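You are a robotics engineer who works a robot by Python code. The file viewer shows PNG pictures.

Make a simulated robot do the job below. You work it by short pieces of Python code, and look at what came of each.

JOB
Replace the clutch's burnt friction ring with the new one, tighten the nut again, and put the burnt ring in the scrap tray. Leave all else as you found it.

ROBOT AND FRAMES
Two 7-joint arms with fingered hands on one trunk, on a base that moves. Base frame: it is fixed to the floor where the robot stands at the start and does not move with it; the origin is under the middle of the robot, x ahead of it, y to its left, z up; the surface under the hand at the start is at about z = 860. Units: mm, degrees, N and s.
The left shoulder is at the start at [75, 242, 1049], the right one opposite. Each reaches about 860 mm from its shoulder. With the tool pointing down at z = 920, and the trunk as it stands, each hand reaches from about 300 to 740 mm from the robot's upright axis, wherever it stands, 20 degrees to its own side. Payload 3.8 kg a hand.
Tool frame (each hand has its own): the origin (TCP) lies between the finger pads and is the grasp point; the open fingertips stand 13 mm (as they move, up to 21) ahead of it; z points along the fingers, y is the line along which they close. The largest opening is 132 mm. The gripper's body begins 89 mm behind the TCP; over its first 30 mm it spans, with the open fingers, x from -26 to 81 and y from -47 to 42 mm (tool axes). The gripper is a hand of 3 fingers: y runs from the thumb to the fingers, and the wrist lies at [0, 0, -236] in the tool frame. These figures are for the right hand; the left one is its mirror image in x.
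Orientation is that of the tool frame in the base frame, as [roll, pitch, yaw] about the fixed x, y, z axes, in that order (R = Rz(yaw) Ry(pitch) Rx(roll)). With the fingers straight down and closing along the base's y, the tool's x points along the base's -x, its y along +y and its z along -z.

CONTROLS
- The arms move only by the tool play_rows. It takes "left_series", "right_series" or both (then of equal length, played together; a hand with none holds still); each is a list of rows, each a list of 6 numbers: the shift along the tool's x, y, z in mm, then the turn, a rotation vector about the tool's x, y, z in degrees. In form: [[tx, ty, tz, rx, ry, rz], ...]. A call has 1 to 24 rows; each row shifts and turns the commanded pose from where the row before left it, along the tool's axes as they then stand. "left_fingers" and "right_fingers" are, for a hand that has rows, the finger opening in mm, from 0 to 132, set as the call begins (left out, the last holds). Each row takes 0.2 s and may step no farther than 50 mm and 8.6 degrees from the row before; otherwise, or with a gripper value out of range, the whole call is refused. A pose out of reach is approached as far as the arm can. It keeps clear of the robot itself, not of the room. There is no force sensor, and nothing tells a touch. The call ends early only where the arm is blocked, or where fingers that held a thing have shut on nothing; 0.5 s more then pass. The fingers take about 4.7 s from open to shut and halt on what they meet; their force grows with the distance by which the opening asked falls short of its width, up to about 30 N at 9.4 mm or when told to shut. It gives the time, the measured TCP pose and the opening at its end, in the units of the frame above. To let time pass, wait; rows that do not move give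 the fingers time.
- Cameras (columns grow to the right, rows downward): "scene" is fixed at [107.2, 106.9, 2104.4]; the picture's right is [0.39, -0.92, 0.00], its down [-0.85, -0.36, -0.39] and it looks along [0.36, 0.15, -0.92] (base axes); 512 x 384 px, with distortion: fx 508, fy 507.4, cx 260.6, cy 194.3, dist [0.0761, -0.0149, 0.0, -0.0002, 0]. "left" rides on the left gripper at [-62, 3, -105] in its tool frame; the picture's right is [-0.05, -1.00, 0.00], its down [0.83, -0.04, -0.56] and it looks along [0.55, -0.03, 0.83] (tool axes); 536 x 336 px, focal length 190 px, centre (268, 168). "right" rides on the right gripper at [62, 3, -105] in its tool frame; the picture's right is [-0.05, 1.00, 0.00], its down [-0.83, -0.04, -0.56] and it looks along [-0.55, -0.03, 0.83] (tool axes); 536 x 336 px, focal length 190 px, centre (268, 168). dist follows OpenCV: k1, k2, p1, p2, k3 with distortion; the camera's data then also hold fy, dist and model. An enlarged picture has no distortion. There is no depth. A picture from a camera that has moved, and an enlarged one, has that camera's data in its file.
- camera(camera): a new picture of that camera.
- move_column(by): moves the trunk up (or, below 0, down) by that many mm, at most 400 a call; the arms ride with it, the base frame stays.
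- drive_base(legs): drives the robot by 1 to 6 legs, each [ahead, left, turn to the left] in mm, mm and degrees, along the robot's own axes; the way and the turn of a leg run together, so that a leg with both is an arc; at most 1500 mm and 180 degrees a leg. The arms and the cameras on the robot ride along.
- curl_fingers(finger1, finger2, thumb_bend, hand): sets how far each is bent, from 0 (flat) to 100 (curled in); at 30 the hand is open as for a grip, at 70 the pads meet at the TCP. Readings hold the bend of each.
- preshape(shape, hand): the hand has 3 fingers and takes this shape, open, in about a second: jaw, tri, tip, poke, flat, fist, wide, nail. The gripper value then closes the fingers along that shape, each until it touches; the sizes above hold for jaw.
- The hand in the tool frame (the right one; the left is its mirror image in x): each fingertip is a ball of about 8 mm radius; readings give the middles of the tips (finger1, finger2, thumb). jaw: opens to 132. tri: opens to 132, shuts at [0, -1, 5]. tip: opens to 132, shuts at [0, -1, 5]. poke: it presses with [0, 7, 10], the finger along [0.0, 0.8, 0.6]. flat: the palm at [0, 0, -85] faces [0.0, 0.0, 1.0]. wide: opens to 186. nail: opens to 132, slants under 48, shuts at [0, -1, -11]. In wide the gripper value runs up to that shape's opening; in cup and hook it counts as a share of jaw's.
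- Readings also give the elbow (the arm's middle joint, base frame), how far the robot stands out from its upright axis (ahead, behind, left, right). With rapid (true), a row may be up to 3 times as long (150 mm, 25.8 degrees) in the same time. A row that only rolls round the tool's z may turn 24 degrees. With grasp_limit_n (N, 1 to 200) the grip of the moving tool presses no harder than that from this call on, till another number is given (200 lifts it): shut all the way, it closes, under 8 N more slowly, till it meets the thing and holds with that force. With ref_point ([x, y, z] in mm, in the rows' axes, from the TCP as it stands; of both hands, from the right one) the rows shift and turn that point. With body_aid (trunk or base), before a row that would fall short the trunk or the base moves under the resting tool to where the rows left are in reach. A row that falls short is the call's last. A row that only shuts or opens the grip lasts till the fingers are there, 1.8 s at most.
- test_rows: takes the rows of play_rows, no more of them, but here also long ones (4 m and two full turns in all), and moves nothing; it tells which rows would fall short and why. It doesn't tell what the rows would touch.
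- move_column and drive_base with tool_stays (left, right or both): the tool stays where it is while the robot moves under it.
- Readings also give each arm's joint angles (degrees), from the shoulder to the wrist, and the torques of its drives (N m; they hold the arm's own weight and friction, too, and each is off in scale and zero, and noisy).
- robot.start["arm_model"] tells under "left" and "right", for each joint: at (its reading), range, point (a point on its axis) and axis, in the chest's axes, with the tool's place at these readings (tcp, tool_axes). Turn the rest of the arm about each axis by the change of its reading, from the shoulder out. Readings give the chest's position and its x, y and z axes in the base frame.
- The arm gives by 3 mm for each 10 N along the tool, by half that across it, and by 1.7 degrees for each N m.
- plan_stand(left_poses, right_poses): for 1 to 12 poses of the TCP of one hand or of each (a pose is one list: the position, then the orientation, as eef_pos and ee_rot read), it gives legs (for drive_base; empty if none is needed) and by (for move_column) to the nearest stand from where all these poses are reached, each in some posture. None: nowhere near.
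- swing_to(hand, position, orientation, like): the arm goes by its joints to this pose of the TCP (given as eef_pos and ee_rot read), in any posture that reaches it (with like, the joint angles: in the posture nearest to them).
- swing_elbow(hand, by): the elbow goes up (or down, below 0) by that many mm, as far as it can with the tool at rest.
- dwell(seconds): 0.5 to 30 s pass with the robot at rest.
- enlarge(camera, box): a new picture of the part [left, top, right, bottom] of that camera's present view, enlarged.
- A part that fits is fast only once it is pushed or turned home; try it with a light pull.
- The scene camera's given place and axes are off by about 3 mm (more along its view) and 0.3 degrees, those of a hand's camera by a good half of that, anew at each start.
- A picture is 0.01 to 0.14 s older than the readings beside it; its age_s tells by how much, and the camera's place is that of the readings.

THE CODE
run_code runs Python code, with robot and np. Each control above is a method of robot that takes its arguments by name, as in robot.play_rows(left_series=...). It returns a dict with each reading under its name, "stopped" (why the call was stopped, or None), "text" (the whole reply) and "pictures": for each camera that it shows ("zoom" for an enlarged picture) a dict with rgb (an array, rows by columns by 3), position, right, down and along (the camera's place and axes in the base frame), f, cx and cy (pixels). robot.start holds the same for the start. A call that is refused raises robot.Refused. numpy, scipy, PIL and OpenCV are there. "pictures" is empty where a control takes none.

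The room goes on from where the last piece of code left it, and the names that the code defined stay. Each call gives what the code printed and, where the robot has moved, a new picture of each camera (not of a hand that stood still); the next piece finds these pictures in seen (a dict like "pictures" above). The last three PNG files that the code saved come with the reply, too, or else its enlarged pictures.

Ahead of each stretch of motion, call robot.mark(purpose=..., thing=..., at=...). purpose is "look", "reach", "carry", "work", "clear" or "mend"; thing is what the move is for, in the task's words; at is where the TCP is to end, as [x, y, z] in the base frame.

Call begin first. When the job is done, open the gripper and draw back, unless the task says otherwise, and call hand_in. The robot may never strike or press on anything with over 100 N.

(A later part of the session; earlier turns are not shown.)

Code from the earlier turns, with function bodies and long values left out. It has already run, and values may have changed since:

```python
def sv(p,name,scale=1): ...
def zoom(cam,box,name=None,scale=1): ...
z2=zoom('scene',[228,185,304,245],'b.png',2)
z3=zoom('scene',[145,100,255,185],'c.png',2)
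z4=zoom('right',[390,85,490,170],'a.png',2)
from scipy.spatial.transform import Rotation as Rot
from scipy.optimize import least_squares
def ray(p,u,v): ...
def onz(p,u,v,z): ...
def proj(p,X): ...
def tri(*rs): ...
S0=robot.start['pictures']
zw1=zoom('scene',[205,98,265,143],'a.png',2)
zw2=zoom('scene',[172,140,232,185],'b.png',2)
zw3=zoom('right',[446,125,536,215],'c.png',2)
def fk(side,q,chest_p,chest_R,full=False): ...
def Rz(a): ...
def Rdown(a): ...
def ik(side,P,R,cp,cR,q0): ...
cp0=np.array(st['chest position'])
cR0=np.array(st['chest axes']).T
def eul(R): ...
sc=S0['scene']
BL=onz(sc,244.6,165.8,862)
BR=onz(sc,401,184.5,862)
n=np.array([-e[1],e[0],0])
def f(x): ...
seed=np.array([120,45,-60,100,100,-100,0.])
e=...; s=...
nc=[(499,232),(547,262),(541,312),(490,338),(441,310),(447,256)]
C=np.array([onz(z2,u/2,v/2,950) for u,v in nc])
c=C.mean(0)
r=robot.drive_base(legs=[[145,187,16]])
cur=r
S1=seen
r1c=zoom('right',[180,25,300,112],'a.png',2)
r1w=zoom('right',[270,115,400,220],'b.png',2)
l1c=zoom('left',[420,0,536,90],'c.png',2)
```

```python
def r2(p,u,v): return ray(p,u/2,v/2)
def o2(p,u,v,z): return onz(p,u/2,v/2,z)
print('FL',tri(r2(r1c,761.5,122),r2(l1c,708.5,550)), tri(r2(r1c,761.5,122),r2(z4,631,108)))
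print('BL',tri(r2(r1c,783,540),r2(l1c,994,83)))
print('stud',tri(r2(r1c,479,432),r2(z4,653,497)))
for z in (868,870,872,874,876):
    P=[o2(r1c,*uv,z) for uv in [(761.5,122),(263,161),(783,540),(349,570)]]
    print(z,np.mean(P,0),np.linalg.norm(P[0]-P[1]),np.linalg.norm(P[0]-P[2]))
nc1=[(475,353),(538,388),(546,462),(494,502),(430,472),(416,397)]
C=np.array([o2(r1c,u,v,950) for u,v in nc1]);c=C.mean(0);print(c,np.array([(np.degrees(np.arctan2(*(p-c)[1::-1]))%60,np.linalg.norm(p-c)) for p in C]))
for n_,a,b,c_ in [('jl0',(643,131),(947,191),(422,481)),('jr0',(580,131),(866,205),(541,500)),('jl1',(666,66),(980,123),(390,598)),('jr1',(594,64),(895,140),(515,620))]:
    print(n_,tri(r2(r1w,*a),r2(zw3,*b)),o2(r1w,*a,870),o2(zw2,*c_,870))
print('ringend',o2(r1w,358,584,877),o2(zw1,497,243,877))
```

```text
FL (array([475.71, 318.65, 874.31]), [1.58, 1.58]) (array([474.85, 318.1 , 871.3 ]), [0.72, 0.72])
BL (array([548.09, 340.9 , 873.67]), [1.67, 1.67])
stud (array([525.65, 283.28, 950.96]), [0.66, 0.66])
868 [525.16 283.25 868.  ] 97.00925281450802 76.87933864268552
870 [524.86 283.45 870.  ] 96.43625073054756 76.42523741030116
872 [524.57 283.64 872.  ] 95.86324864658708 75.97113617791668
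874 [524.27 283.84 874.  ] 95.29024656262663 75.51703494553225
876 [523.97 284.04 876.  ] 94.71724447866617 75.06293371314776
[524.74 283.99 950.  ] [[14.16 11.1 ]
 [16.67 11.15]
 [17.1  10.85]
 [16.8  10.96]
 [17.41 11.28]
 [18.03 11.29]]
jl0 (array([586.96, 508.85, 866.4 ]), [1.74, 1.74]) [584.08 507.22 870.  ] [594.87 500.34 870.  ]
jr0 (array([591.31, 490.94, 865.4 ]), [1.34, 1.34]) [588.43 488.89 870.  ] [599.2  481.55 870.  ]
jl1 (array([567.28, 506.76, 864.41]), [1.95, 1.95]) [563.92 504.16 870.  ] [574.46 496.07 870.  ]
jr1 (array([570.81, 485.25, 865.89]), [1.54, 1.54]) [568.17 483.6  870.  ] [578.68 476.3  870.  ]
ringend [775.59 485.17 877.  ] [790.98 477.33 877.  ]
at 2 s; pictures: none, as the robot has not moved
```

```python
from scipy.spatial.transform import Slerp
def pose(side,r=None):
    r=r or cur
    return np.array(r[side+'_eef_pos'],float),Rot.from_euler('xyz',r[side+'_ee_rot'],degrees=True).as_matrix()
def azi(R): return np.degrees(np.arctan2(R[1,0],R[0,0]))
CMD={s:pose(s) for s in('left','right')}
def rows_from(P0,R0,poses):
    rows=[]
    for P,R in poses:
        rows.append([float(x) for x in np.r_[R0.T@(P-P0),np.degrees(Rot.from_matrix(R0.T@R).as_rotvec())]]);P0,R0=P,R
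    return rows
def bez(pts,t):
    pts=[np.array(p,float) for p in pts]
    while len(pts)>1: pts=[a*(1-t)+b*t for a,b in zip(pts,pts[1:])]
    return pts[0]
def prof(n):
    w=np.minimum(1,np.minimum(np.arange(n)+.7,n-np.arange(n)-.3)/2.0); return np.cumsum(w)/w.sum()
def path(start,pts,R1=None,turn=None,step=35,astep=8,n=None):
    """Bezier from start through control points pts (last = goal); turn = total yaw about base z (deg)"""
    P0,R0=start; R1=R0 if R1 is None else R1
    if turn is None: turn=(azi(R1)-azi(R0)+180)%360-180
    res=Rot.from_matrix((Rz(turn)@R0).T@R1).as_rotvec()
    T=np.linspace(0,1,201);C=np.array([bez([P0]+list(pts),t) for t in T]);L=np.r_[0,np.cumsum(np.linalg.norm(np.diff(C,axis=0),axis=1))]
    ang=abs(turn)+np.degrees(np.linalg.norm(res))
    if n is None:
        n=1
        while np.diff(np.r_[0,prof(n)]).max()*max(L[-1]/step,ang/astep)>1: n+=1
    out=[]
    for s in prof(n):
        P=np.array([np.interp(s*L[-1],L,C[:,k]) for k in range(3)]) if L[-1]>1e-6 else P0
        out.append((P,Rz(turn*s)@R0@Rot.from_rotvec(res*s).as_matrix()))
    return out
def show(r,sides=('left','right')):
    print('t',r['t'],'stopped',r['stopped'])
    for s in sides:
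        P,R=pose(s,r);e=np.degrees(Rot.from_matrix(R@CMD[s][1].T).as_rotvec())
        print(s,P,'az %.1f'%azi(R),'err',P-CMD[s][0],e,'w',r[s+'_width'],'bend',r[s+'_bend'],'tips',r[s+'_fingertips'])
        print('   q',r[s+'_joint angles'],'tau',r[s+'_joint torques'],'elbow',r[s+'_elbow'])
def play(left=None,right=None,lf=None,rf=None,test=False,quiet=False,**kw):
    global cur
    ps={k:list(v) for k,v in(('left',left),('right',right)) if v}
    n=max(len(v) for v in ps.values())
    for k in ps: ps[k]+= [ps[k][-1]]*(n-len(ps[k]))
    if test:
        idx=sorted(set(np.linspace(0,n-1,min(n,24)).round().astype(int)))
        t=robot.test_rows(**{k+'_series':rows_from(*CMD[k],[v[i] for i in idx]) for k,v in ps.items()});print(t['text']);return t
    for i in range(0,n,24):
        a={k+'_series':rows_from(*CMD[k],v[i:i+24]) for k,v in ps.items()}
        if i==0:
            if lf is not None:a['left_fingers']=lf
            if rf is not None:a['right_fingers']=rf
        cur=robot.play_rows(**a,**kw)
        for k,v in ps.items(): CMD[k]=v[i:i+24][-1]
        if cur['stopped']:
            print('STOPPED',cur['text']);break
    if not quiet: show(cur,ps.keys())
    return cur
robot.mark(purpose='reach',thing='wrench',at=[711,490,866])
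cur=robot.preshape(shape='nail',hand='left');show(cur,['left'])
pl=path(CMD['left'],[[620,530,1050],[711,490,935]],Rdown(176.8),n=20)
pr=path(CMD['right'],[[535,105,1030]],Rdown(50),turn=50-196.4,n=20)
play(pl,pr,test=True)
```

```text
t 3.3 stopped None
left [ 345.9  639.1 1098.3] az -163.7 err [ 1.5  2.2 -0.4] [-0.03  0.1  -0.  ] w 132.0 bend [30.0, 30.0, 30.0] tips [[-12.0, 73.2, 5.1], [11.7, 74.4, 4.7], [-0.9, -74.8, 3.4]]
   q [38.8, 118.3, 27.2, 109.7, -50.0, 111.6, -47.1] tau [3.53, 14.64, 4.49, -2.41, 0.0, 0.01, -0.05] elbow [91.6, 737.3, 1206.1]
left hand would fall short: row 11, 12, 13, 14, 15, 16, 17, 18, 19, 20 (row 11: joint 2 at its end (1 is at the shoulder); short by 22.0 mm and 1.0 degrees; another posture of the arm reaches the last pose; with body_aid the robot looks for a place from which the rows are in reach)
left fingertips at the last pose, as now bent (base frame): [[727.0, 564.0, 929.0], [703.0, 565.0, 929.0], [707.0, 416.0, 930.0]]
right fingertips at the last pose, as now bent (base frame): [[600.0, 67.0, 1025.0], [584.0, 49.0, 1025.0], [478.0, 154.0, 1026.0]]
at 3 s; pictures: scene
```

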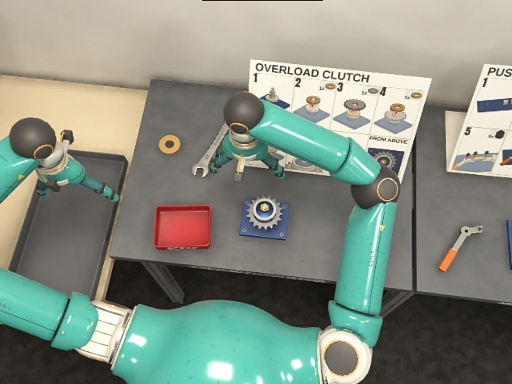

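```python
CMD={s:pose(s) for s in('left','right')}
print(cur['text'])
r1c=zoom('right',[180,25,300,112],'a.png',2)
r1w=zoom('right',[270,115,400,220],'b.png',2)
l1c=zoom('left',[420,0,536,90],'c.png',2)
print(r1c['position'],l1c['position'])
def chest(r=None):
    r=r or cur; return np.array(r['chest position']),np.array(r['chest axes']).T
cp,cR=chest()
q0=np.array(cur['left_joint angles'])
for P in ([610,530,1000],[690,495,970]):
    q1,e=ik('left',np.array(P,float),Rdown(180),cp,cR,np.array([115,50,-55,80,-105,105,-65.]));print(q1,e)
    for s in np.linspace(0,1,9):
        p,R,pts,_=fk('left',q0+(q1-q0)*s,cp,cR,True);print(p,R[:,2],pts[3])
```

```text
t: 3.3
left_eef_pos: [345.9, 639.1, 1098.3]
left_ee_rot: [180.0, 0.0, -163.7]
left_width: 132.0
left_shape: nail
left_bend: [30.0, 30.0, 30.0]
left_fingertips: [[-12.0, 73.2, 5.1], [11.7, 74.4, 4.7], [-0.9, -74.8, 3.4]]
left_joint angles: [38.8, 118.3, 27.2, 109.7, -50.0, 111.6, -47.1]
left_joint torques: [3.53, 14.64, 4.49, -2.41, 0.0, 0.01, -0.05]
left_elbow: [91.6, 737.3, 1206.1]
right_eef_pos: [536.0, 332.1, 1101.1]
right_ee_rot: [-180.0, 0.0, -163.6]
right_width: 131.9
right_shape: jaw
right_bend: [30.0, 30.0, 30.0]
right_fingertips: [[12.7, 74.1, 5.7], [-11.8, 74.8, 4.9], [0.4, -75.3, 3.9]]
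right_joint angles: [136.1, 39.1, -56.5, 85.0, 110.9, -115.2, -5.4]
right_joint torques: [12.49, 3.45, 4.54, -1.79, 0.03, -0.07, 0.03]
right_elbow: [559.3, 66.5, 1201.7]
trunk travel left (down, up): [-362.0, 120.0]
robot x, y, heading: [118.8, 209.8, 16.2]
stands out: [485.0, 280.0, 596.0, 327.0]
chest position: [158.6, 216.7, 1061.4]
chest axes: [[0.8471, 0.248, -0.47], [-0.2809, 0.9597, 0.0], [0.4511, 0.132, 0.8826]]
[ 475.2  318.6 1207. ] [ 404.   657.6 1202.8]
[113.87  55.7  -50.36  81.96 -87.82 115.   -52.94] 0.0006620212658367375
[ 345.54  638.61 1098.4 ] [ 0.  0. -1.] [  94.1   738.67 1207.57]
[ 363.13  667.32 1083.83] [ 0.06 -0.09 -0.99] [  99.12  758.08 1168.2 ]
[ 388.48  684.24 1062.56] [ 0.1  -0.18 -0.98] [ 118.77  771.39 1130.94]
[ 421.81  686.96 1038.95] [ 0.1  -0.25 -0.96] [ 151.32  777.17 1099.79]
[ 461.1   674.9  1017.37] [ 0.09 -0.28 -0.96] [ 193.75  774.28 1078.03]
[ 502.83  649.48 1001.22] [ 0.05 -0.28 -0.96] [ 242.07  761.96 1067.87]
[543.22 613.92 992.47] [ 0.01 -0.24 -0.97] [ 291.75  739.95 1070.24]
[579.4  572.58 991.94] [-0.01 -0.14 -0.99] [ 338.22  708.55 1084.7 ]
[ 610.  530. 1000.] [-0. -0. -1.] [ 377.32  668.62 1109.55]
[117.53  40.32 -53.7   58.3  -97.87 110.8  -63.11] 0.0014248809649846498
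[ 345.54  638.61 1098.4 ] [ 0.  0. -1.] [  94.1   738.67 1207.57]
[ 374.07  677.78 1084.54] [ 0.1  -0.14 -0.99] [ 102.22  761.92 1158.59]
[ 411.56  702.65 1058.27] [ 0.16 -0.25 -0.95] [ 129.46  775.56 1112.62]
[ 459.02  707.17 1025.9 ] [ 0.17 -0.34 -0.92] [ 172.85  777.62 1075.44]
[513.1  689.36 994.77] [ 0.14 -0.39 -0.91] [ 227.39  766.68 1051.49]
[567.75 651.93 970.79] [ 0.08 -0.39 -0.92] [ 286.7   742.14 1043.24]
[617.13 601.57 957.45] [ 0.02 -0.33 -0.94] [ 343.9   704.34 1050.95]
[657.93 546.8  956.57] [-0.01 -0.2  -0.98] [ 392.51  654.63 1072.64]
[690. 495. 970.] [ 0. -0. -1.] [ 427.31  595.27 1104.46]
at 3 s; pictures: a.png, b.png, c.png
```

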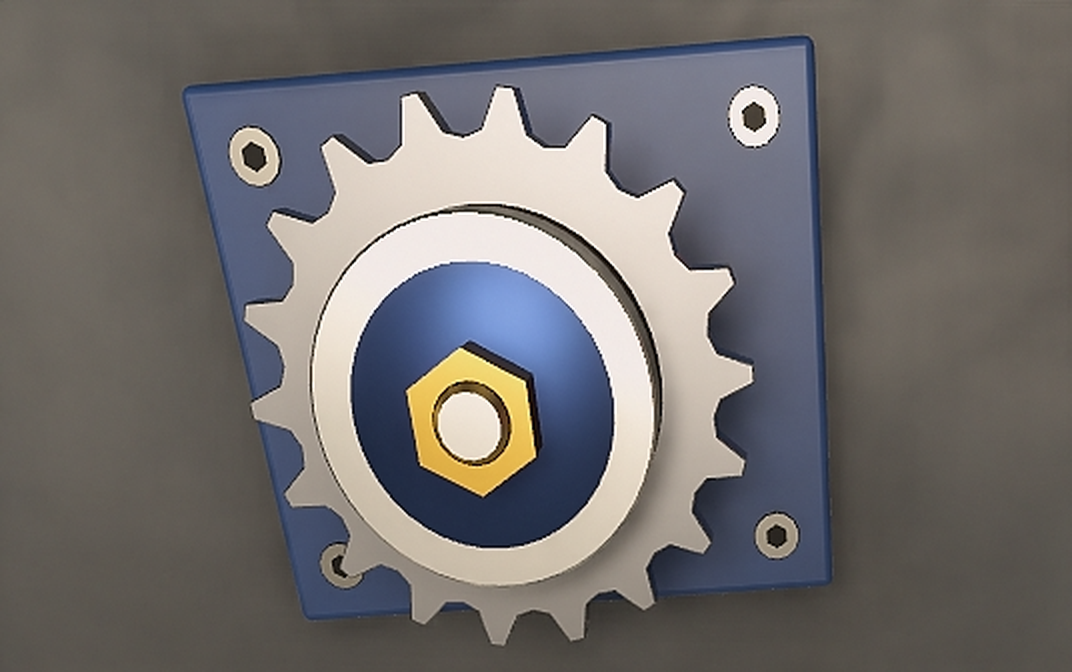

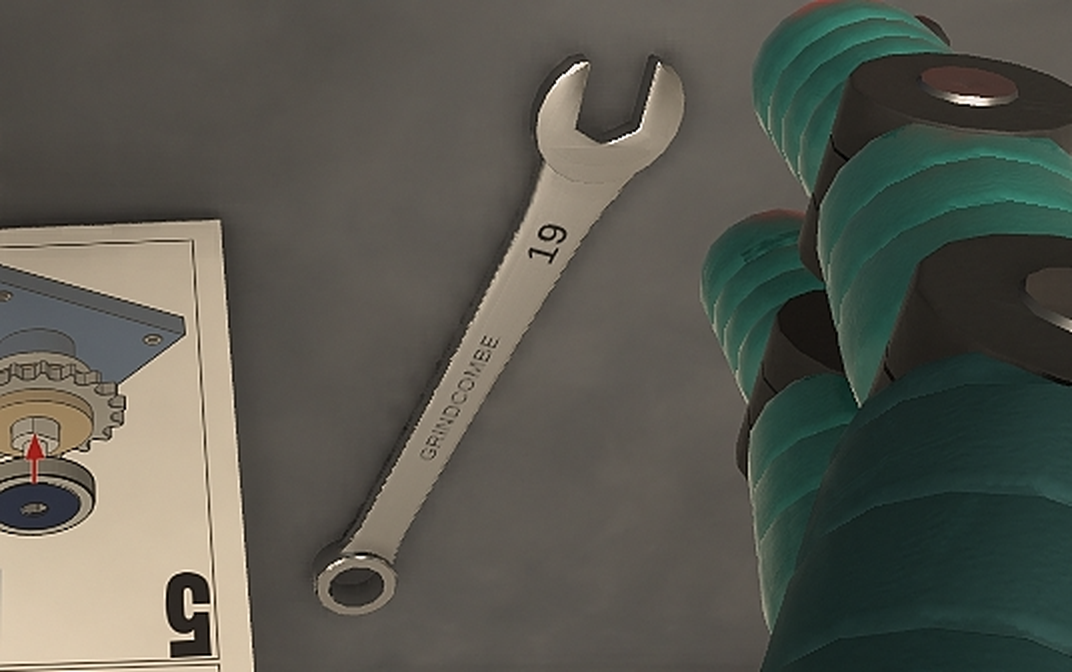

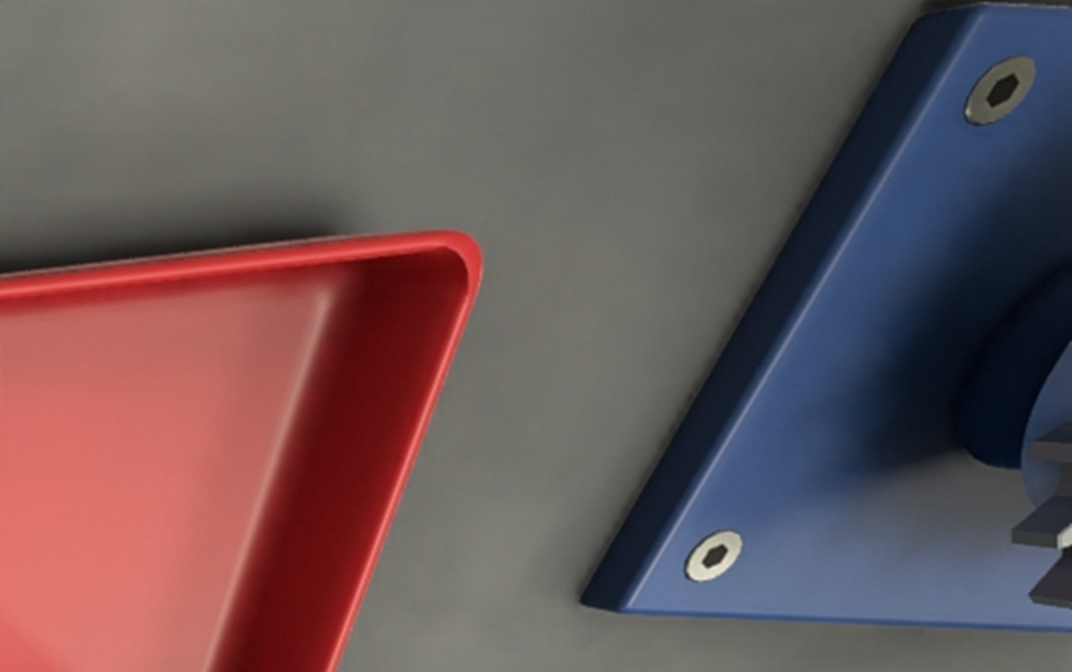

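```python
OBS=[]  # (cam, picture, name, u, v) in 2x pixel units
for n_,uv in dict(FL=(754,116.5),FR=(254.5,156),BL=(777,535.5)).items(): OBS.append(('right',r1c,n_,*uv))
for n_,uv in dict(FL=(714.5,556),BL=(1002,90.5)).items(): OBS.append(('left',l1c,n_,*uv))
robot.mark(purpose='reach',thing='nut (wait beside the clutch)',at=[610,180,1005])
cur=robot.preshape(shape='nail',hand='right')
pr=path(CMD['right'],[[560,220,1080],[610,180,1005]],Rdown(50),turn=50-196.4)
t=play(right=pr,test=True)
if 'fall short' not in t['text']:
    play(right=pr,rf=32)
    robot.mark(purpose='reach',thing='wrench',at=[711,490,866])
    cur=robot.swing_to(hand='left',position=[660,510,1000],orientation=eul(Rdown(178)),like=[119,46,-55,66,-92,110,-60])
    CMD['left']=(np.array([660,510,1000.]),Rdown(178))
    show(cur)
```

```text
every row is in reach
right fingertips at the last pose, as now bent (base frame): [[674.0, 140.0, 1001.0], [658.0, 122.0, 1001.0], [552.0, 227.0, 1002.0]]
t 8.5 stopped None
right [ 608.8  178.2 1006.6] az 50.0 err [-1.2 -1.8  1.6] [-0.15  0.13  0.  ] w 33.1 bend [65.0, 65.0, 49.0] tips [[12.2, 23.8, -10.3], [-12.0, 23.6, -10.8], [0.3, -24.9, -11.8]]
   q [142.4, 71.8, -90.2, 106.5, 117.6, -91.7, 120.0] tau [9.48, 1.11, 4.28, -2.12, 0.03, -0.11, -0.08] elbow [534.5, -109.0, 1222.0]
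t 12.0 stopped None
left [ 658.3  510.3 1001.3] az 178.1 err [-1.7  0.3  1.3] [-0.11 -0.3   0.1 ] w 132.0 bend [30.0, 30.0, 30.0] tips [[-12.0, 73.2, 5.1], [11.7, 74.4, 4.7], [-0.9, -74.8, 3.4]]
   q [120.1, 47.6, -57.1, 66.3, -90.3, 111.6, -61.6] tau [13.01, 5.33, 4.95, 0.05, -0.03, 0.06, -0.17] elbow [405.9, 622.1, 1126.7]
right [ 607.5  180.2 1006.7] az 50.1 err [-2.5  0.2  1.7] [-0.15  0.13  0.1 ] w 33.1 bend [65.0, 65.0, 49.0] tips [[12.2, 23.8, -10.3], [-12.0, 23.6, -10.8], [0.3, -24.9, -11.8]]
   q [142.5, 71.7, -90.2, 106.5, 117.7, -91.7, 120.0] tau [9.76, 1.04, 4.21, -2.2, 0.05, 0.04, 0.09] elbow [531.1, -109.8, 1219.6]
at 12 s; pictures: scene, right, left
```

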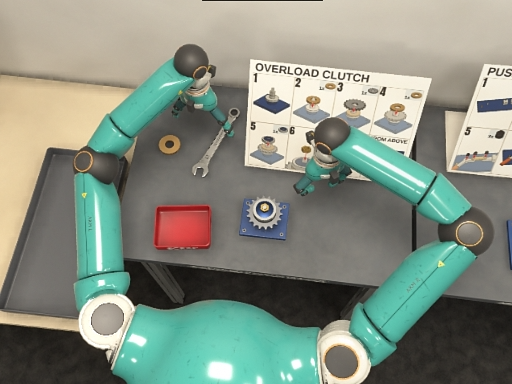

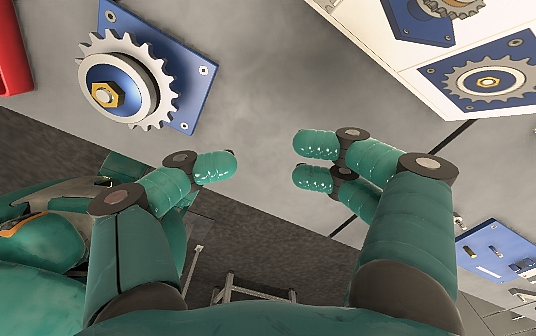

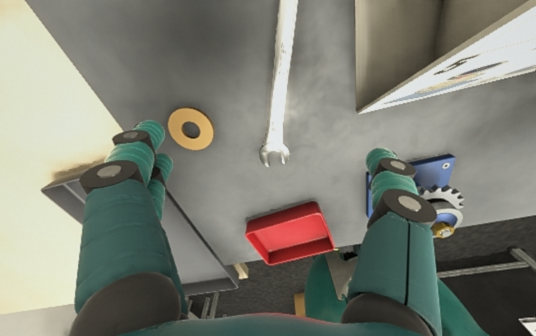

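```python
r2c=zoom('right',[50,0,270,138],'a.png',2)
r2f=zoom('right',[160,100,380,220],'b.png',2)
r2n=zoom('right',[70,50,180,130],'c.png',2)
```

```text
at 12 s; pictures: a.png, b.png, c.png
```

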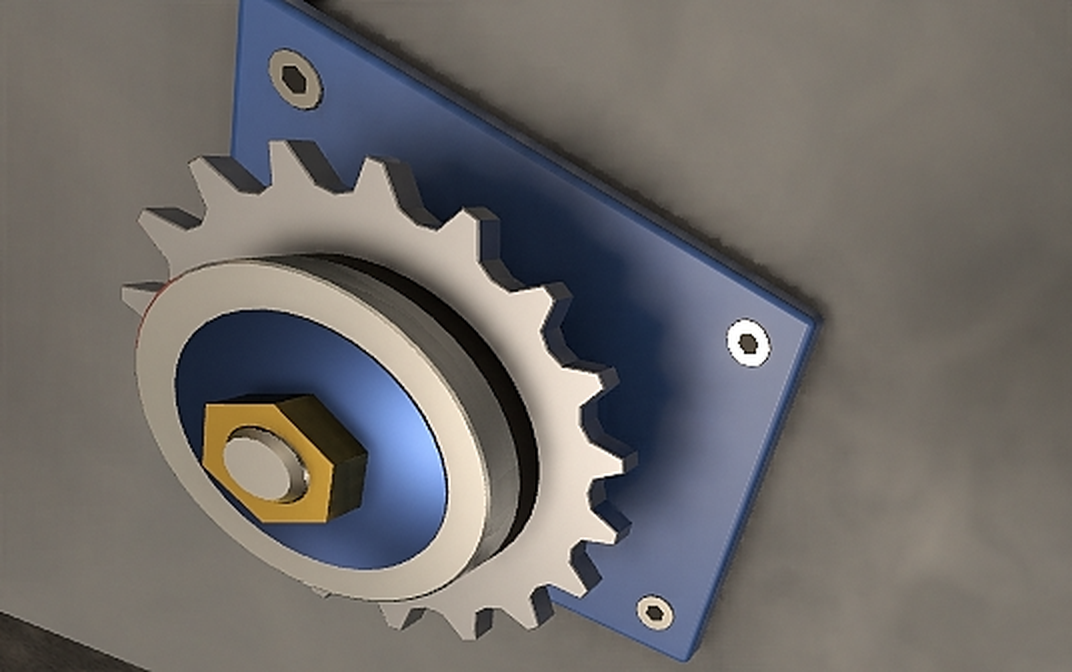

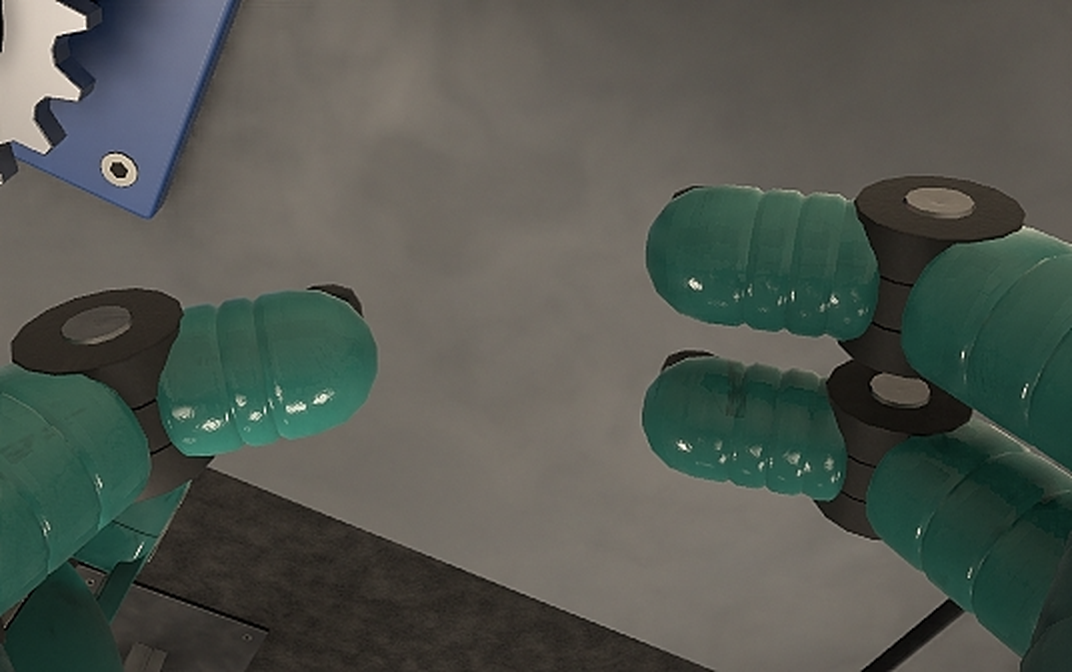

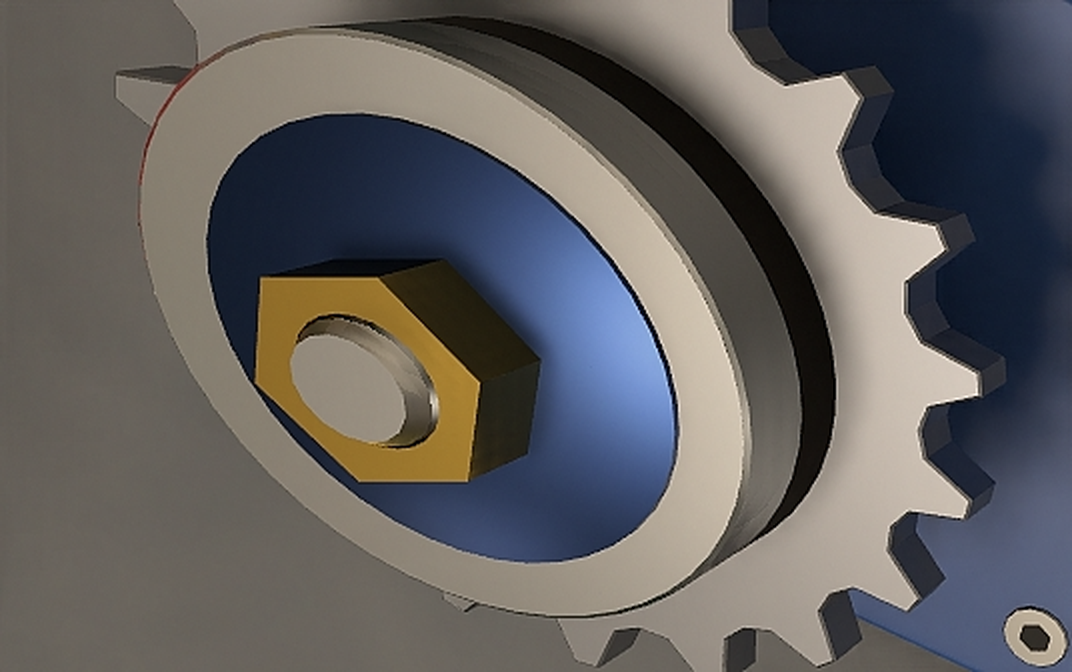

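```python
l2w=zoom('left',[140,0,420,175],'a.png',2)
l2j=zoom('left',[160,90,310,180],'b.png',2)
l2c=zoom('left',[380,148,500,245],'c.png',2)
```

```text
at 12 s; pictures: a.png, b.png, c.png
```

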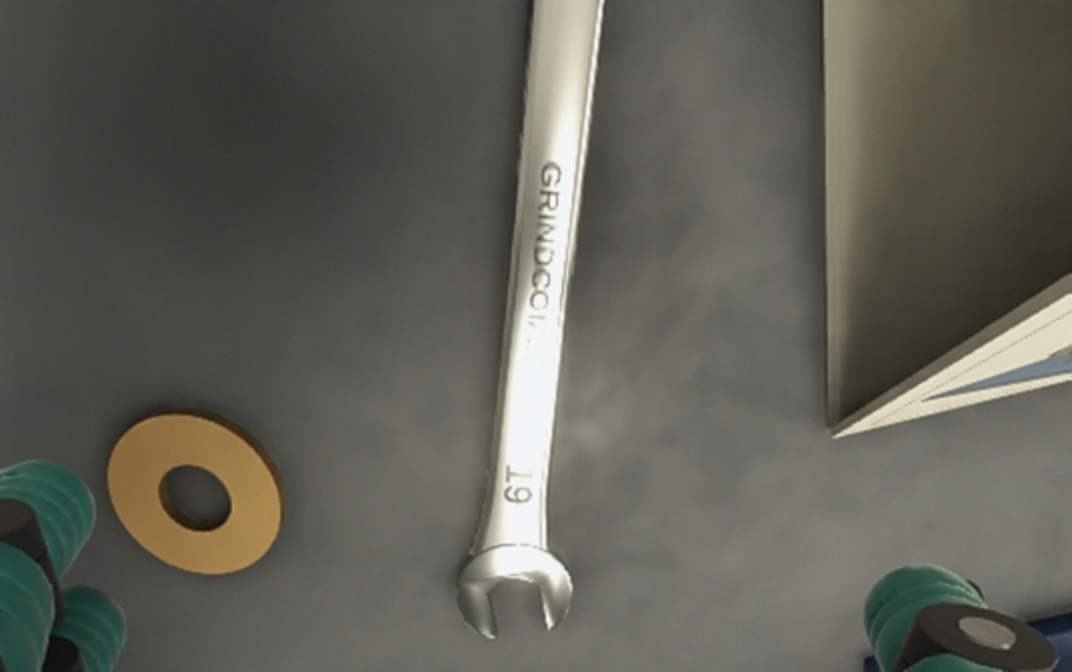

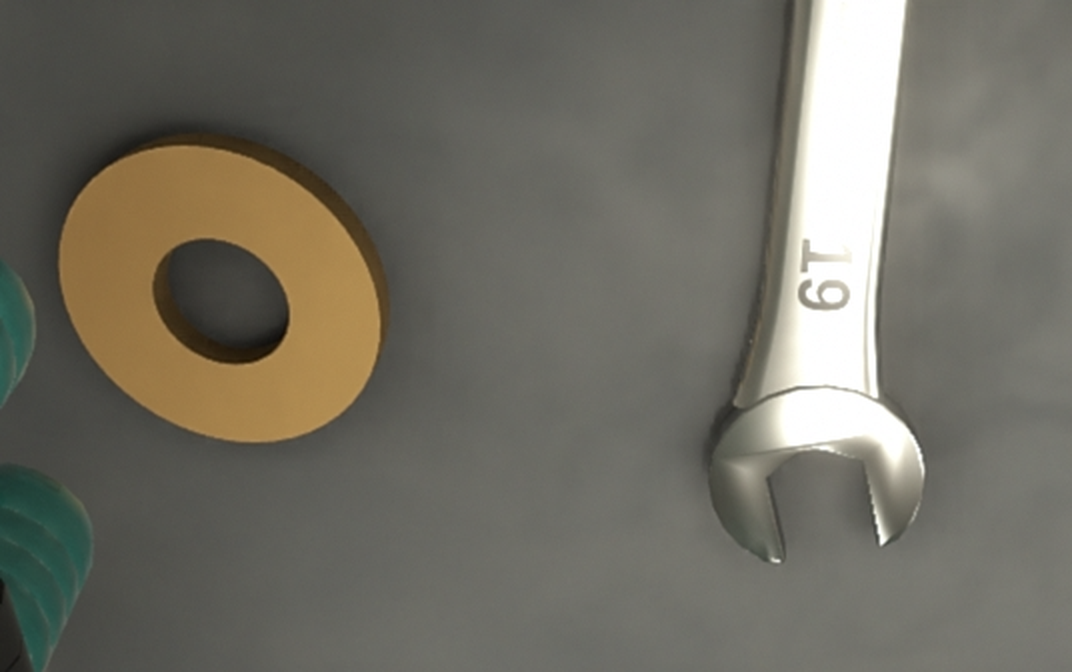

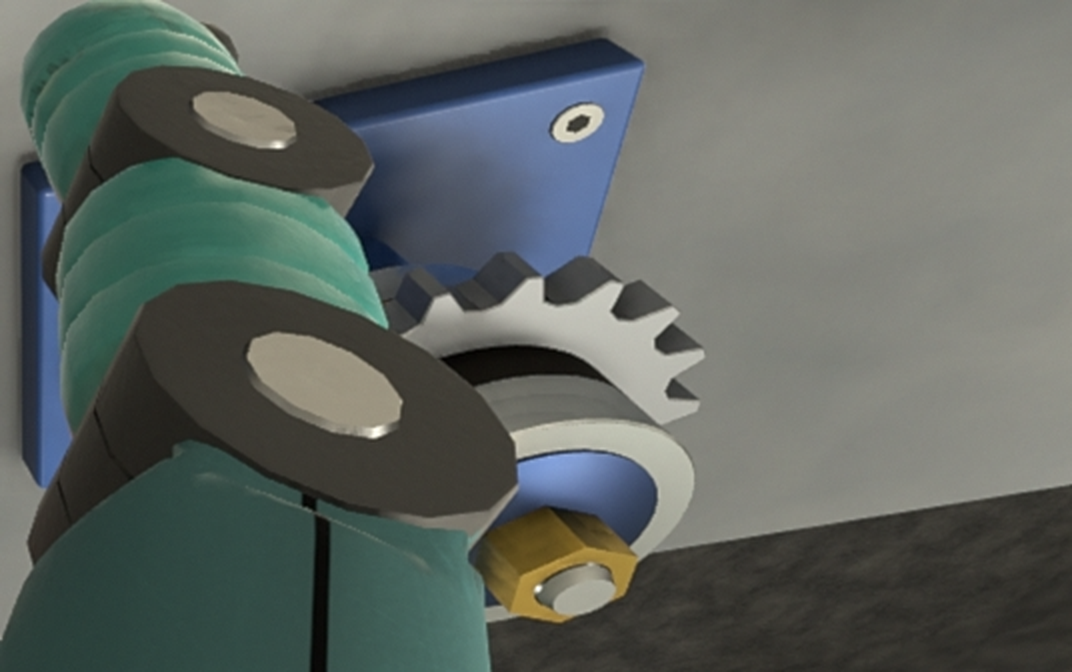

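```python
def camR(p): return np.stack([p['right'],p['down'],p['along']],1).astype(float)
def addobs(cam,p,**k):
    for n_,uv in k.items(): OBS.append((cam,p,n_,*uv))
# nut top corners n0..n5 at angle a+60k (a~17): 
addobs('right',r1c,stud=(469,426),n3=(464,348),n2=(528,382),n1=(535,456),n0=(483,497),n5=(419,466),n4=(406,391))
addobs('right',r2c,BL=(295,79),BR=(748.5,343),FR=(655.5,612.5))
addobs('right',r2n,stud=(349,389),n1=(261,277),n0=(380,276),n5=(479,382),n4=(470,481),n3=(360,482),n2=(255,384))
addobs('left',l2c,BR=(577.5,122.5),stud=(583.5,597))
def corr(p,d):
    q=dict(p);R=camR(p);q['position']=np.array(p['position'])+R@d[:3];R=R@Rot.from_rotvec(np.radians(d[3:6])).as_matrix()
    q['right'],q['down'],q['along']=R.T;return q
def model(m,name):
    cx,cy,yaw,zp,a,b,zn,an,zs=m
    if name=='stud': return np.array([cx,cy,zs])
    if name[0]=='n':
        t=np.radians(an+60*int(name[1]));return np.array([cx+10.97*np.cos(t),cy+10.97*np.sin(t),zn])
    return np.array([cx,cy,zp])+Rz(yaw)@np.array([a*(1 if name[0]=='B' else -1),b*(1 if name[1]=='L' else -1),0])
def BA(verbose=True):
    global M,CE
    keys=sorted({tuple(o[1]['position']) for o in OBS})
    def f(x,pr=False):
        m=x[:9];ce=dict(right=x[9:15],left=x[15:21]);dn=x[21:].reshape(-1,3);out=[]
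        for cam,p,n_,u,v in OBS:
            q=corr(p,ce[cam]);X=model(m,n_)+dn[keys.index(tuple(p['position']))]
            e=(proj(q,X)[0]*2-[u,v]);out+=list(e/1.0)
            if pr: print(cam,n_,e)
        for c in ce.values(): out+=list(c[:3]/1.7)+list(c[3:]/.17)
        return np.r_[out,dn.ravel()/.15]
    s=least_squares(f,np.r_[[525,284,16,872,38,48,952,17,955],np.zeros(12+3*len(keys))])
    M=s.x[:9];CE=dict(right=s.x[9:15],left=s.x[15:21])
    sd=np.sqrt(np.diag(np.linalg.inv(s.jac.T@s.jac)))
    if verbose: f(s.x,True)
    print('M',M,'\nsd',sd[:9],'\nCE',CE,'\nsd',sd[9:21],'\npose noise',s.x[21:],'cost',s.cost)
BA()
MOUNT={'left':[],'right':[]}
def logmount(side,p,r):
    P,R=pose(side,r);MOUNT[side].append(np.r_[R.T@(p['position']-P),Rot.from_matrix(R.T@camR(p)).as_rotvec()])
logmount('right',S0['right'],robot.start);logmount('left',S0['left'],robot.start)
logmount('right',S1['right'],r);logmount('left',S1['left'],r)
logmount('right',r2c,cur);logmount('left',l2c,cur)
with np.printoptions(precision=4): print(np.array(MOUNT['right']),np.array(MOUNT['left']))
c=robot.camera(camera='right');print(c.keys(),c['text'][:400])
```

```text
right FL [-0.65 -0.19]
right FR [-0.1   1.11]
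right BL [-0.23  0.13]
left FL [-0.33 -0.1 ]
left BL [ 0.02 -0.46]
right stud [0.98 0.82]
right n3 [-3.58 -0.08]
right n2 [-2.07 -0.02]
right n1 [1.28 0.3 ]
right n0 [ 1.13 -0.8 ]
right n5 [ 1.75 -1.22]
right n4 [ 1.41 -0.09]
right BL [ 0.23 -0.55]
right BR [ 1.1  -0.29]
right FR [0.2 0.5]
right stud [-0.03  0.41]
right n1 [0.27 0.11]
right n0 [-1.89  1.2 ]
right n5 [2.32 0.75]
right n4 [-1.42  0.18]
right n3 [-0.49 -0.92]
right n2 [ 0.68 -1.44]
left BR [-0.44  1.54]
left stud [ 0.54 -0.76]
M [526.88 286.14  17.32 872.48  37.99  47.91 950.14  17.32 952.77] 
sd [0.17 0.18 0.15 1.39 0.08 0.12 1.3  0.21 1.29] 
CE {'right': array([ 1.3 ,  1.7 ,  1.11, -0.2 ,  0.12, -0.18]), 'left': array([-1.54,  0.17,  0.08, -0.06, -0.15, -0.28])} 
sd [0.38 0.74 1.07 0.06 0.1  0.13 0.7  1.11 1.2  0.11 0.13 0.1 ] 
pose noise [-0.05 -0.05  0.03 -0.01  0.01  0.05 -0.01  0.02 -0.05  0.07  0.02 -0.03] cost 31.783441055408026
[[  60.718     3.2    -104.3061   -0.4517   -0.473     1.5716]
 [  61.2238    3.4254 -104.5      -0.4523   -0.4771    1.5725]
 [  62.9684    3.8776 -104.7204   -0.4514   -0.4783    1.5704]] [[ -62.        3.1    -105.3      -0.4526    0.4764   -1.5691]
 [ -62.0745    1.801  -103.7918   -0.453     0.4779   -1.5724]
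 [ -64.7457    3.9486 -104.3695   -0.4521    0.4758   -1.5703]]
dict_keys(['stopped', 'text', 'taken', 'pictures']) taken
at 12 s; pictures: none, as the robot has not moved
```

```python
NOM={'right':(np.array([62,3.2,-104.7]),Rot.from_rotvec([-0.4524,-0.4766,1.571]).as_matrix()),
     'left':(np.array([-62,3.2,-104.7]),Rot.from_rotvec([-0.4524,0.4766,-1.571]).as_matrix())}
def tcp_of(side,p):
    R=camR(p)@NOM[side][1].T; U,_,V=np.linalg.svd(R);R=U@V
    return np.array(p['position'])-R@NOM[side][0],R
TIPS=[('right',r2f,(12,23.7,-10.55),716.5,254),('right',r2f,(-12,23.7,-10.55),705,418),('right',r2f,(0,-24.9,-11.8),311,356)]
def BA(verbose=False):
    global M,CE
    keys=sorted({tuple(o[1]['position']) for o in OBS})
    def f(x,pr=False):
        m=x[:9];ce=dict(right=x[9:15],left=x[15:21]);dn=x[21:].reshape(-1,3);out=[]
        for cam,p,n_,u,v in OBS:
            q=corr(p,ce[cam]);X=model(m,n_)+dn[keys.index(tuple(p['position']))]
            e=(proj(q,X)[0]*2-[u,v]);out+=list(e/(2.0 if n_[0]=='n' else 0.8))
            if pr: print(cam,n_,e)
        for cam,p,T,u,v in TIPS:
            P,R=tcp_of(cam,p);e=proj(corr(p,ce[cam]),P+R@np.array(T))[0]*2-[u,v];e=e/(2*p['f'])*112;out+=list(e/.4)
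            if pr: print(cam,'tip mm',e)
        for c in ce.values(): out+=list(c[:3]/1.7)+list(c[3:]/.17)
        return np.r_[out,dn.ravel()/.15]
    s=least_squares(f,np.r_[[525,284,16,872,38,48,952,17,955],np.zeros(12+3*len(keys))])
    M=s.x[:9];CE=dict(right=s.x[9:15],left=s.x[15:21])
    sd=np.sqrt(np.diag(np.linalg.inv(s.jac.T@s.jac)))
    if verbose: f(s.x,True)
    print('M',M,'\nsd',sd[:9],'\nCE',CE,'\nsd',sd[9:21],'\npose noise',s.x[21:],'cost',s.cost)
for cam,p,T,u,v in TIPS:
    P,R=tcp_of(cam,p);print(proj(corr(p,CE[cam]),P+R@np.array(T))*2,proj(p,P+R@np.array(T))*2,u,v)
BA()
def cr(p): return corr(p,CE['right'])
def cl(p): return corr(p,CE['left'])
def circ_on_axis(p,pts,z0):
    f=lambda x:[np.linalg.norm(o2(p,u,v,x[0])[:2]-M[:2])-x[1] for u,v in pts]
    s=least_squares(f,[z0,25]);return s.x,np.abs(s.fun).max()
def z_at_r(p,u,v,r_,z0):
    return least_squares(lambda x:[np.linalg.norm(o2(p,u,v,x[0])[:2]-M[:2])-r_],[z0]).x[0]
def circ(p,pts,z):
    Q=np.array([o2(p,u,v,z)[:2] for u,v in pts]);s=least_squares(lambda x:np.linalg.norm(Q-x[:2],axis=1)-x[2],np.r_[Q.mean(0),20]);return s.x,round(np.abs(s.fun).max(),2)
p=cr(r2n)
print('spring rim',circ_on_axis(p,[(350,114),(207,240),(677,430),(535,562)],940))
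print('plate top',circ_on_axis(p,[(335,27),(139,200),(750,430),(565,617)],940))
print('plate bot',z_at_r(p,801,410,28,930),'ring bot',z_at_r(p,835,400,27,925),z_at_r(p,835,400,28,925),'nut bot',z_at_r(p,541,360,10.97,940),z_at_r(p,479,382,10.97,950))
print('sprocket top',circ_on_axis(cr(r2c),[(270,150),(367,160),(467,209),(546,290),(600,380),(622,467),(612,542),(469,638),(139,217)],922))
for z in (867,869,871):
    print('ring',z,circ(cl(l2j),[(190,145),(59,270),(381,315),(255,443)],z),circ(cl(l2j),[(210,239),(153,290),(289,310),(235,364)],z))
for n_,a,b in [('jl0',(639,128),(767,478)),('jr0',(576,128),(864,460)),('jl1',(662,64),(781,560)),('jr1',(590,61),(881,545))]:
    print(n_,tri(r2(cr(r1w),*a),r2(cl(l2j),*b)))
print('sheet corner',tri(r2(cr(r1w),220,220),r2(cl(l2w),833,437)))
for a,b in [((532,0),(605,0)),((518,170),(585,170)),((497,400),(556,400))]:
    A=o2(cl(l2w),*a,868);B=o2(cl(l2w),*b,868);print((A+B)/2,np.linalg.norm(A-B))
print('ringend',o2(cr(r1w),355.5,583,877),o2(cr(r1w),355.5,583,875))
print(tcp_of('left',l2w)[0],tcp_of('right',r2n)[0])
```

```text
[[717.59 253.83]] [[728.55 272.65]] 716.5 254
[[704.88 423.84]] [[715.55 439.33]] 705 418
[[306.99 365.94]] [[321.87 383.91]] 311 356
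M [526.75 286.16  17.36 873.4   37.99  47.97 951.15  17.39 953.78] 
sd [0.17 0.18 0.13 0.76 0.07 0.11 0.6  0.35 0.6 ] 
CE {'right': array([ 1.21,  2.33,  0.01, -0.19,  0.18, -0.22]), 'left': array([-1.55,  0.8 , -0.61, -0.08, -0.15, -0.3 ])} 
sd [0.29 0.25 0.51 0.05 0.09 0.11 0.67 0.95 0.82 0.11 0.12 0.09] 
pose noise [-0.06 -0.06  0.02  0.02 -0.02  0.05 -0.04  0.06 -0.05  0.08  0.03 -0.03] cost 19.552192232834656
spring rim (array([939.47,  21.97]), np.float64(0.10040781488826411))
plate top (array([938.2 ,  28.85]), np.float64(0.15271719539787654))
plate bot 925.3903237977942 ring bot 914.6551187425748 917.06036608414 nut bot 941.8544665907702 951.4516786362476
sprocket top (array([918.41,  44.86]), np.float64(0.9716032540561201))
ring 867 (array([621.53, 615.71,  29.55]), np.float64(0.01)) (array([621.6 , 615.85,  12.47]), np.float64(0.03))
ring 869 (array([622.37, 614.86,  29.31]), np.float64(0.01)) (array([622.44, 615.  ,  12.37]), np.float64(0.03))
ring 871 (array([623.21, 614.01,  29.06]), np.float64(0.01)) (array([623.28, 614.15,  12.26]), np.float64(0.03))
jl0 (array([586.8 , 512.58, 867.74]), [0.18, 0.18])
jr0 (array([591.31, 493.54, 868.06]), [0.18, 0.18])
jl1 (array([566.84, 509.46, 867.59]), [0.06, 0.06])
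jr1 (array([570.96, 488.63, 867.41]), [0.02, 0.02])
sheet corner (array([647.83, 398.39, 865.68]), [0.21, 0.21])
[756.29 495.78 868.  ] 18.14359817658979
[720.82 497.61 868.  ] 18.4552519038932
[658.52 501.48 868.  ] 19.041033074879586
ringend [779.67 490.26 877.  ] [781.5  491.28 875.  ]
[ 661.14  511.01 1000.94] [ 608.47  180.59 1006.75]
at 12 s; pictures: none, as the robot has not moved
```

```python
print('G',tri(r2(cr(r1w),428,453),r2(cl(l2w),551,174)))
print('19',tri(r2(cr(r1w),547,244),r2(cl(l2j),826,276)))
print('ring end',tri(r2(cr(r1w),355.5,583),(np.array([782,494.3,900.]),np.array([0,0,1.]))))
def vert(p,top,bot,ztop):
    T=o2(p,*top,ztop);return tri(r2(p,*bot),(T,np.array([0,0,1.])))
print('base corner',vert(cl(l2c),(644,64),(605,37),873.2),vert(cl(l1c),(628,613),(580,602),873.2),vert(z4,(697,38),(660,26),873.2))
print('jaw thick',vert(zw3,(947,191),(920,180),868),vert(zw3,(980,123),(957,112),868))
print('ring end thick',vert(zw1,(497,187),(499,226),875))
print('new ring thick',vert(cl(l2j),(235,364),(246,346),869),vert(z3,(232,485),(234,497),869))
p=cr(r2n);print('plate bot',z_at_r(p,801,410,29,930),'ring bot',z_at_r(p,835,400,29,925),'plate top',z_at_r(p,750,430,29,940))
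```

```text
G (array([719.92, 497.68, 868.29]), [0.03, 0.03])
19 (array([630.12, 502.48, 868.39]), [0.24, 0.24])
ring end (array([782.58, 493.26, 873.18]), [1.19, 1.19])
base corner (array([592.16, 245.62, 862.62]), [0.24, 0.24]) (array([462.1 , 327.31, 861.28]), [0.13, 0.13]) (array([460.91, 323.12, 863.37]), [0.24, 0.24])
jaw thick (array([587.82, 506.27, 861.42]), [0.08, 0.08]) (array([567.  , 501.22, 862.16]), [0.21, 0.21])
ring end thick (array([801.93, 482.47, 863.11]), [0.12, 0.12])
new ring thick (array([610.25, 615.09, 861.36]), [0.22, 0.22]) (array([605.25, 589.34, 861.61]), [0.32, 0.32])
plate bot 927.5405863197327 ring bot 919.37999501397 plate top 938.6312734120434
at 12 s; pictures: none, as the robot has not moved
```

```python
WG=np.array([713.5,498.7,858.5]);WAZ=176.65
robot.mark(purpose='reach',thing='wrench',at=WG.tolist())
pl=path(CMD['left'],[[710,500,945],[713.5,498.7,872]],Rdown(WAZ),n=16)
play(pl,lf=31)
l3=zoom('left',[158,80,378,218],'a.png',2);logmount('left',l3,cur)
print(tcp_of('left',l3))
l3j=zoom('left',[210,205,330,280],'b.png',2)
```

```text
t 15.7 stopped None
left [712.3 499.5 874.2] az 176.6 err [-1.2  0.8  2.2] [ 0.01  0.2  -0.05] w 32.0 bend [65.0, 65.0, 49.0] tips [[-11.7, 24.1, -11.1], [11.7, 24.6, -10.6], [0.1, -25.7, -12.2]]
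   q [115.3, 39.1, -69.5, 53.8, -91.2, 95.5, -69.8] tau [13.55, 6.87, 4.81, -0.09, 0.03, 0.03, -0.12] elbow [427.6, 592.0, 1084.4]
(array([712.51, 499.14, 872.86]), array([[-1.  ,  0.06, -0.  ],
       [ 0.06,  1.  ,  0.  ],
       [ 0.  ,  0.  , -1.  ]]))
at 16 s; pictures: scene, left, a.png, b.png
```

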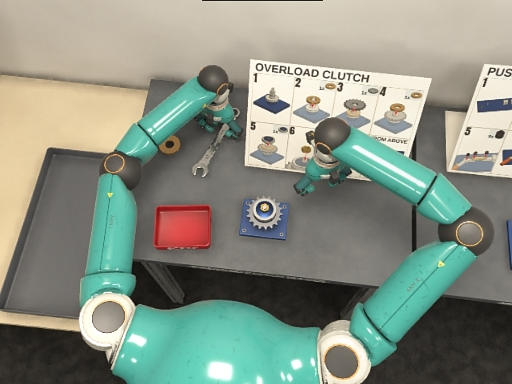

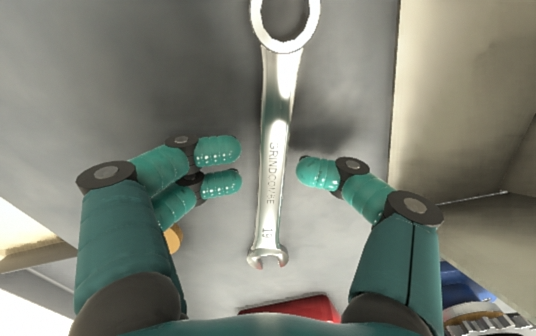

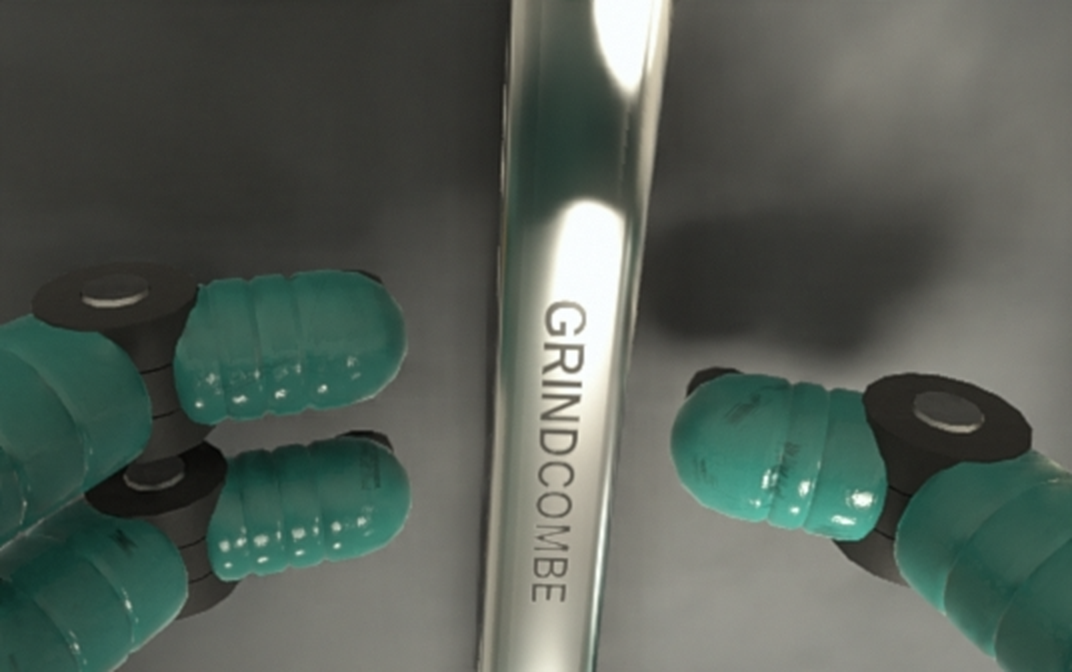

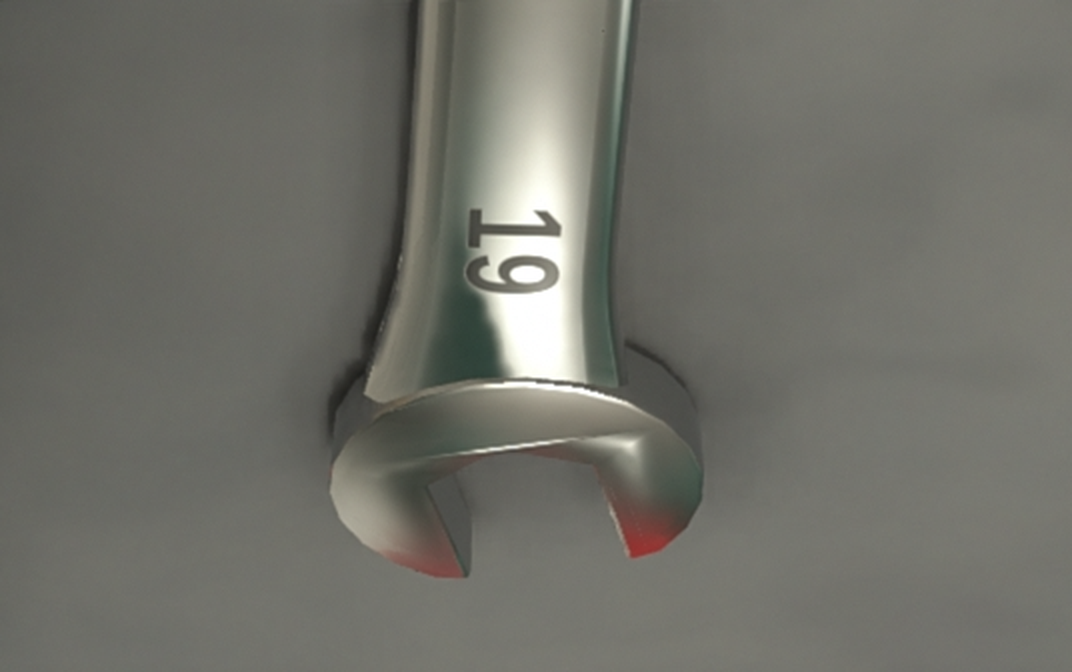

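```python
TIPS+=[('left',l3,(-12,24.1,-10.7),337,339),('left',l3,(12,24.1,-10.7),349,497),('left',l3,(0,-25.2,-12),736,441)]
for cam,p,T,u,v in TIPS[3:]:
    P,R=tcp_of(cam,p);print(proj(corr(p,CE[cam]),P+R@np.array(T))*2,u,v)
BA()
print('G',tri(r2(cr(r1w),428,453),r2(cl(l2w),551,174),r2(cl(l3),565,319)))
print('19',tri(r2(cr(r1w),547,244),r2(cl(l2j),826,276),r2(cl(l3j),513,253)))
JW={}
for n_,a,b,c in [('jl0',(639,128),(767,478),(427,486)),('jr0',(576,128),(864,460),(595,464)),('jl1',(662,64),(781,560),(466,577)),('jr1',(590,61),(881,545),(631,558))]:
    JW[n_]=tri(r2(cr(r1w),*a),r2(cl(l2j),*b),r2(cl(l3j),*c))[0];print(n_,JW[n_],o2(cl(l3j),*c,868.5))
P,R=tcp_of('left',l3)
for a,b in [((506,0),(671,0)),((497,300),(637,300)),((484,600),(606,600))]:
    A=o2(cl(l3),*a,867);B=o2(cl(l3),*b,867);print((A+B)/2,R.T@((A+B)/2-P),np.linalg.norm(A-B))
print(vert(cl(l3j),(427,486),(432,450),868.5),vert(cl(l3j),(466,577),(471,535),868.5))
```

```text
[[347.75 318.11]] 337 339
[[358.61 484.68]] 349 497
[[757.   431.81]] 736 441
M [526.92 285.9   17.37 873.46  37.96  47.88 951.03  17.37 953.65] 
sd [0.16 0.16 0.13 0.68 0.07 0.1  0.54 0.35 0.53] 
CE {'right': array([ 1.29,  2.23,  0.52, -0.19,  0.13, -0.24]), 'left': array([ 0.29, -0.71, -1.74, -0.11, -0.42, -0.11])} 
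sd [0.29 0.24 0.46 0.05 0.08 0.1  0.35 0.29 0.62 0.08 0.11 0.06] 
pose noise [-0.2  -0.15  0.06 -0.    0.12  0.03 -0.13  0.13  0.01  0.34 -0.11 -0.1 ] cost 35.01290767793359
G (array([720.41, 496.43, 868.68]), [1.0, 1.17, 0.76])
19 (array([630.79, 501.66, 868.04]), [0.47, 0.66, 0.54])
jl0 [587.41 512.04 867.34] [588.58 511.76 868.5 ]
jr0 [591.93 492.81 867.54] [593.11 492.39 868.5 ]
jl1 [567.41 508.61 867.36] [568.79 507.81 868.5 ]
jr1 [571.53 487.99 867.16] [573.19 487.78 868.5 ]
[758.45 493.44 867.  ] [-46.21  -2.9    5.81] 18.28084086366878
[721.83 495.56 867.  ] [-9.52 -3.02  5.85] 18.612221808620546
[666.91 498.82 867.  ] [45.49 -3.11  5.91] 20.272950076484538
(array([588.57, 511.58, 864.05]), [0.18, 0.18]) (array([568.78, 507.59, 863.26]), [0.22, 0.22])
at 16 s; pictures: none, as the robot has not moved
```

```python
WG=np.array([713.4,496.5,857.5])
pl=path(CMD['left'],[[713.4,496.5,866],WG],n=4)
play(pl)
print(tcp_of('left',robot.camera(camera='left')['pictures']['left'])[0])
play([CMD['left']]*2,lf=0,grasp_limit_n=10)
l4=zoom('left',[158,80,378,218],'a.png',2);logmount('left',l4,cur);print(tcp_of('left',l4)[0])
l4j=zoom('left',[210,205,330,280],'b.png',2)
```

```text
t 16.8 stopped None
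left [713.3 497.7 857.4] az 176.6 err [-0.1  1.2 -0.1] [ 0.01  0.2  -0.05] w 32.0 bend [65.0, 65.0, 49.0] tips [[-11.7, 24.1, -11.1], [11.7, 24.6, -10.6], [0.1, -25.7, -12.2]]
   q [114.1, 38.4, -69.9, 53.7, -91.7, 94.1, -69.6] tau [13.51, 8.11, 4.88, 0.18, 0.02, -0.04, -0.03] elbow [430.0, 589.0, 1076.2]
[712.85 496.5  856.82]
t 18.6 stopped None
left [714.6 496.5 859. ] az 176.6 err [1.2 0.  1.5] [ 0.01  0.2  -0.05] w 14.1 bend [72.0, 72.0, 54.0] tips [[-11.4, 14.0, -10.2], [12.3, 13.6, -11.3], [0.3, -17.3, -13.4]]
   q [114.1, 38.5, -69.9, 53.6, -91.7, 94.1, -69.7] tau [13.18, 6.75, 4.32, -0.12, 0.11, 0.05, -0.1] elbow [430.0, 589.0, 1076.2]
[713.37 496.4  857.85]
at 19 s; pictures: scene, left, a.png, b.png
```

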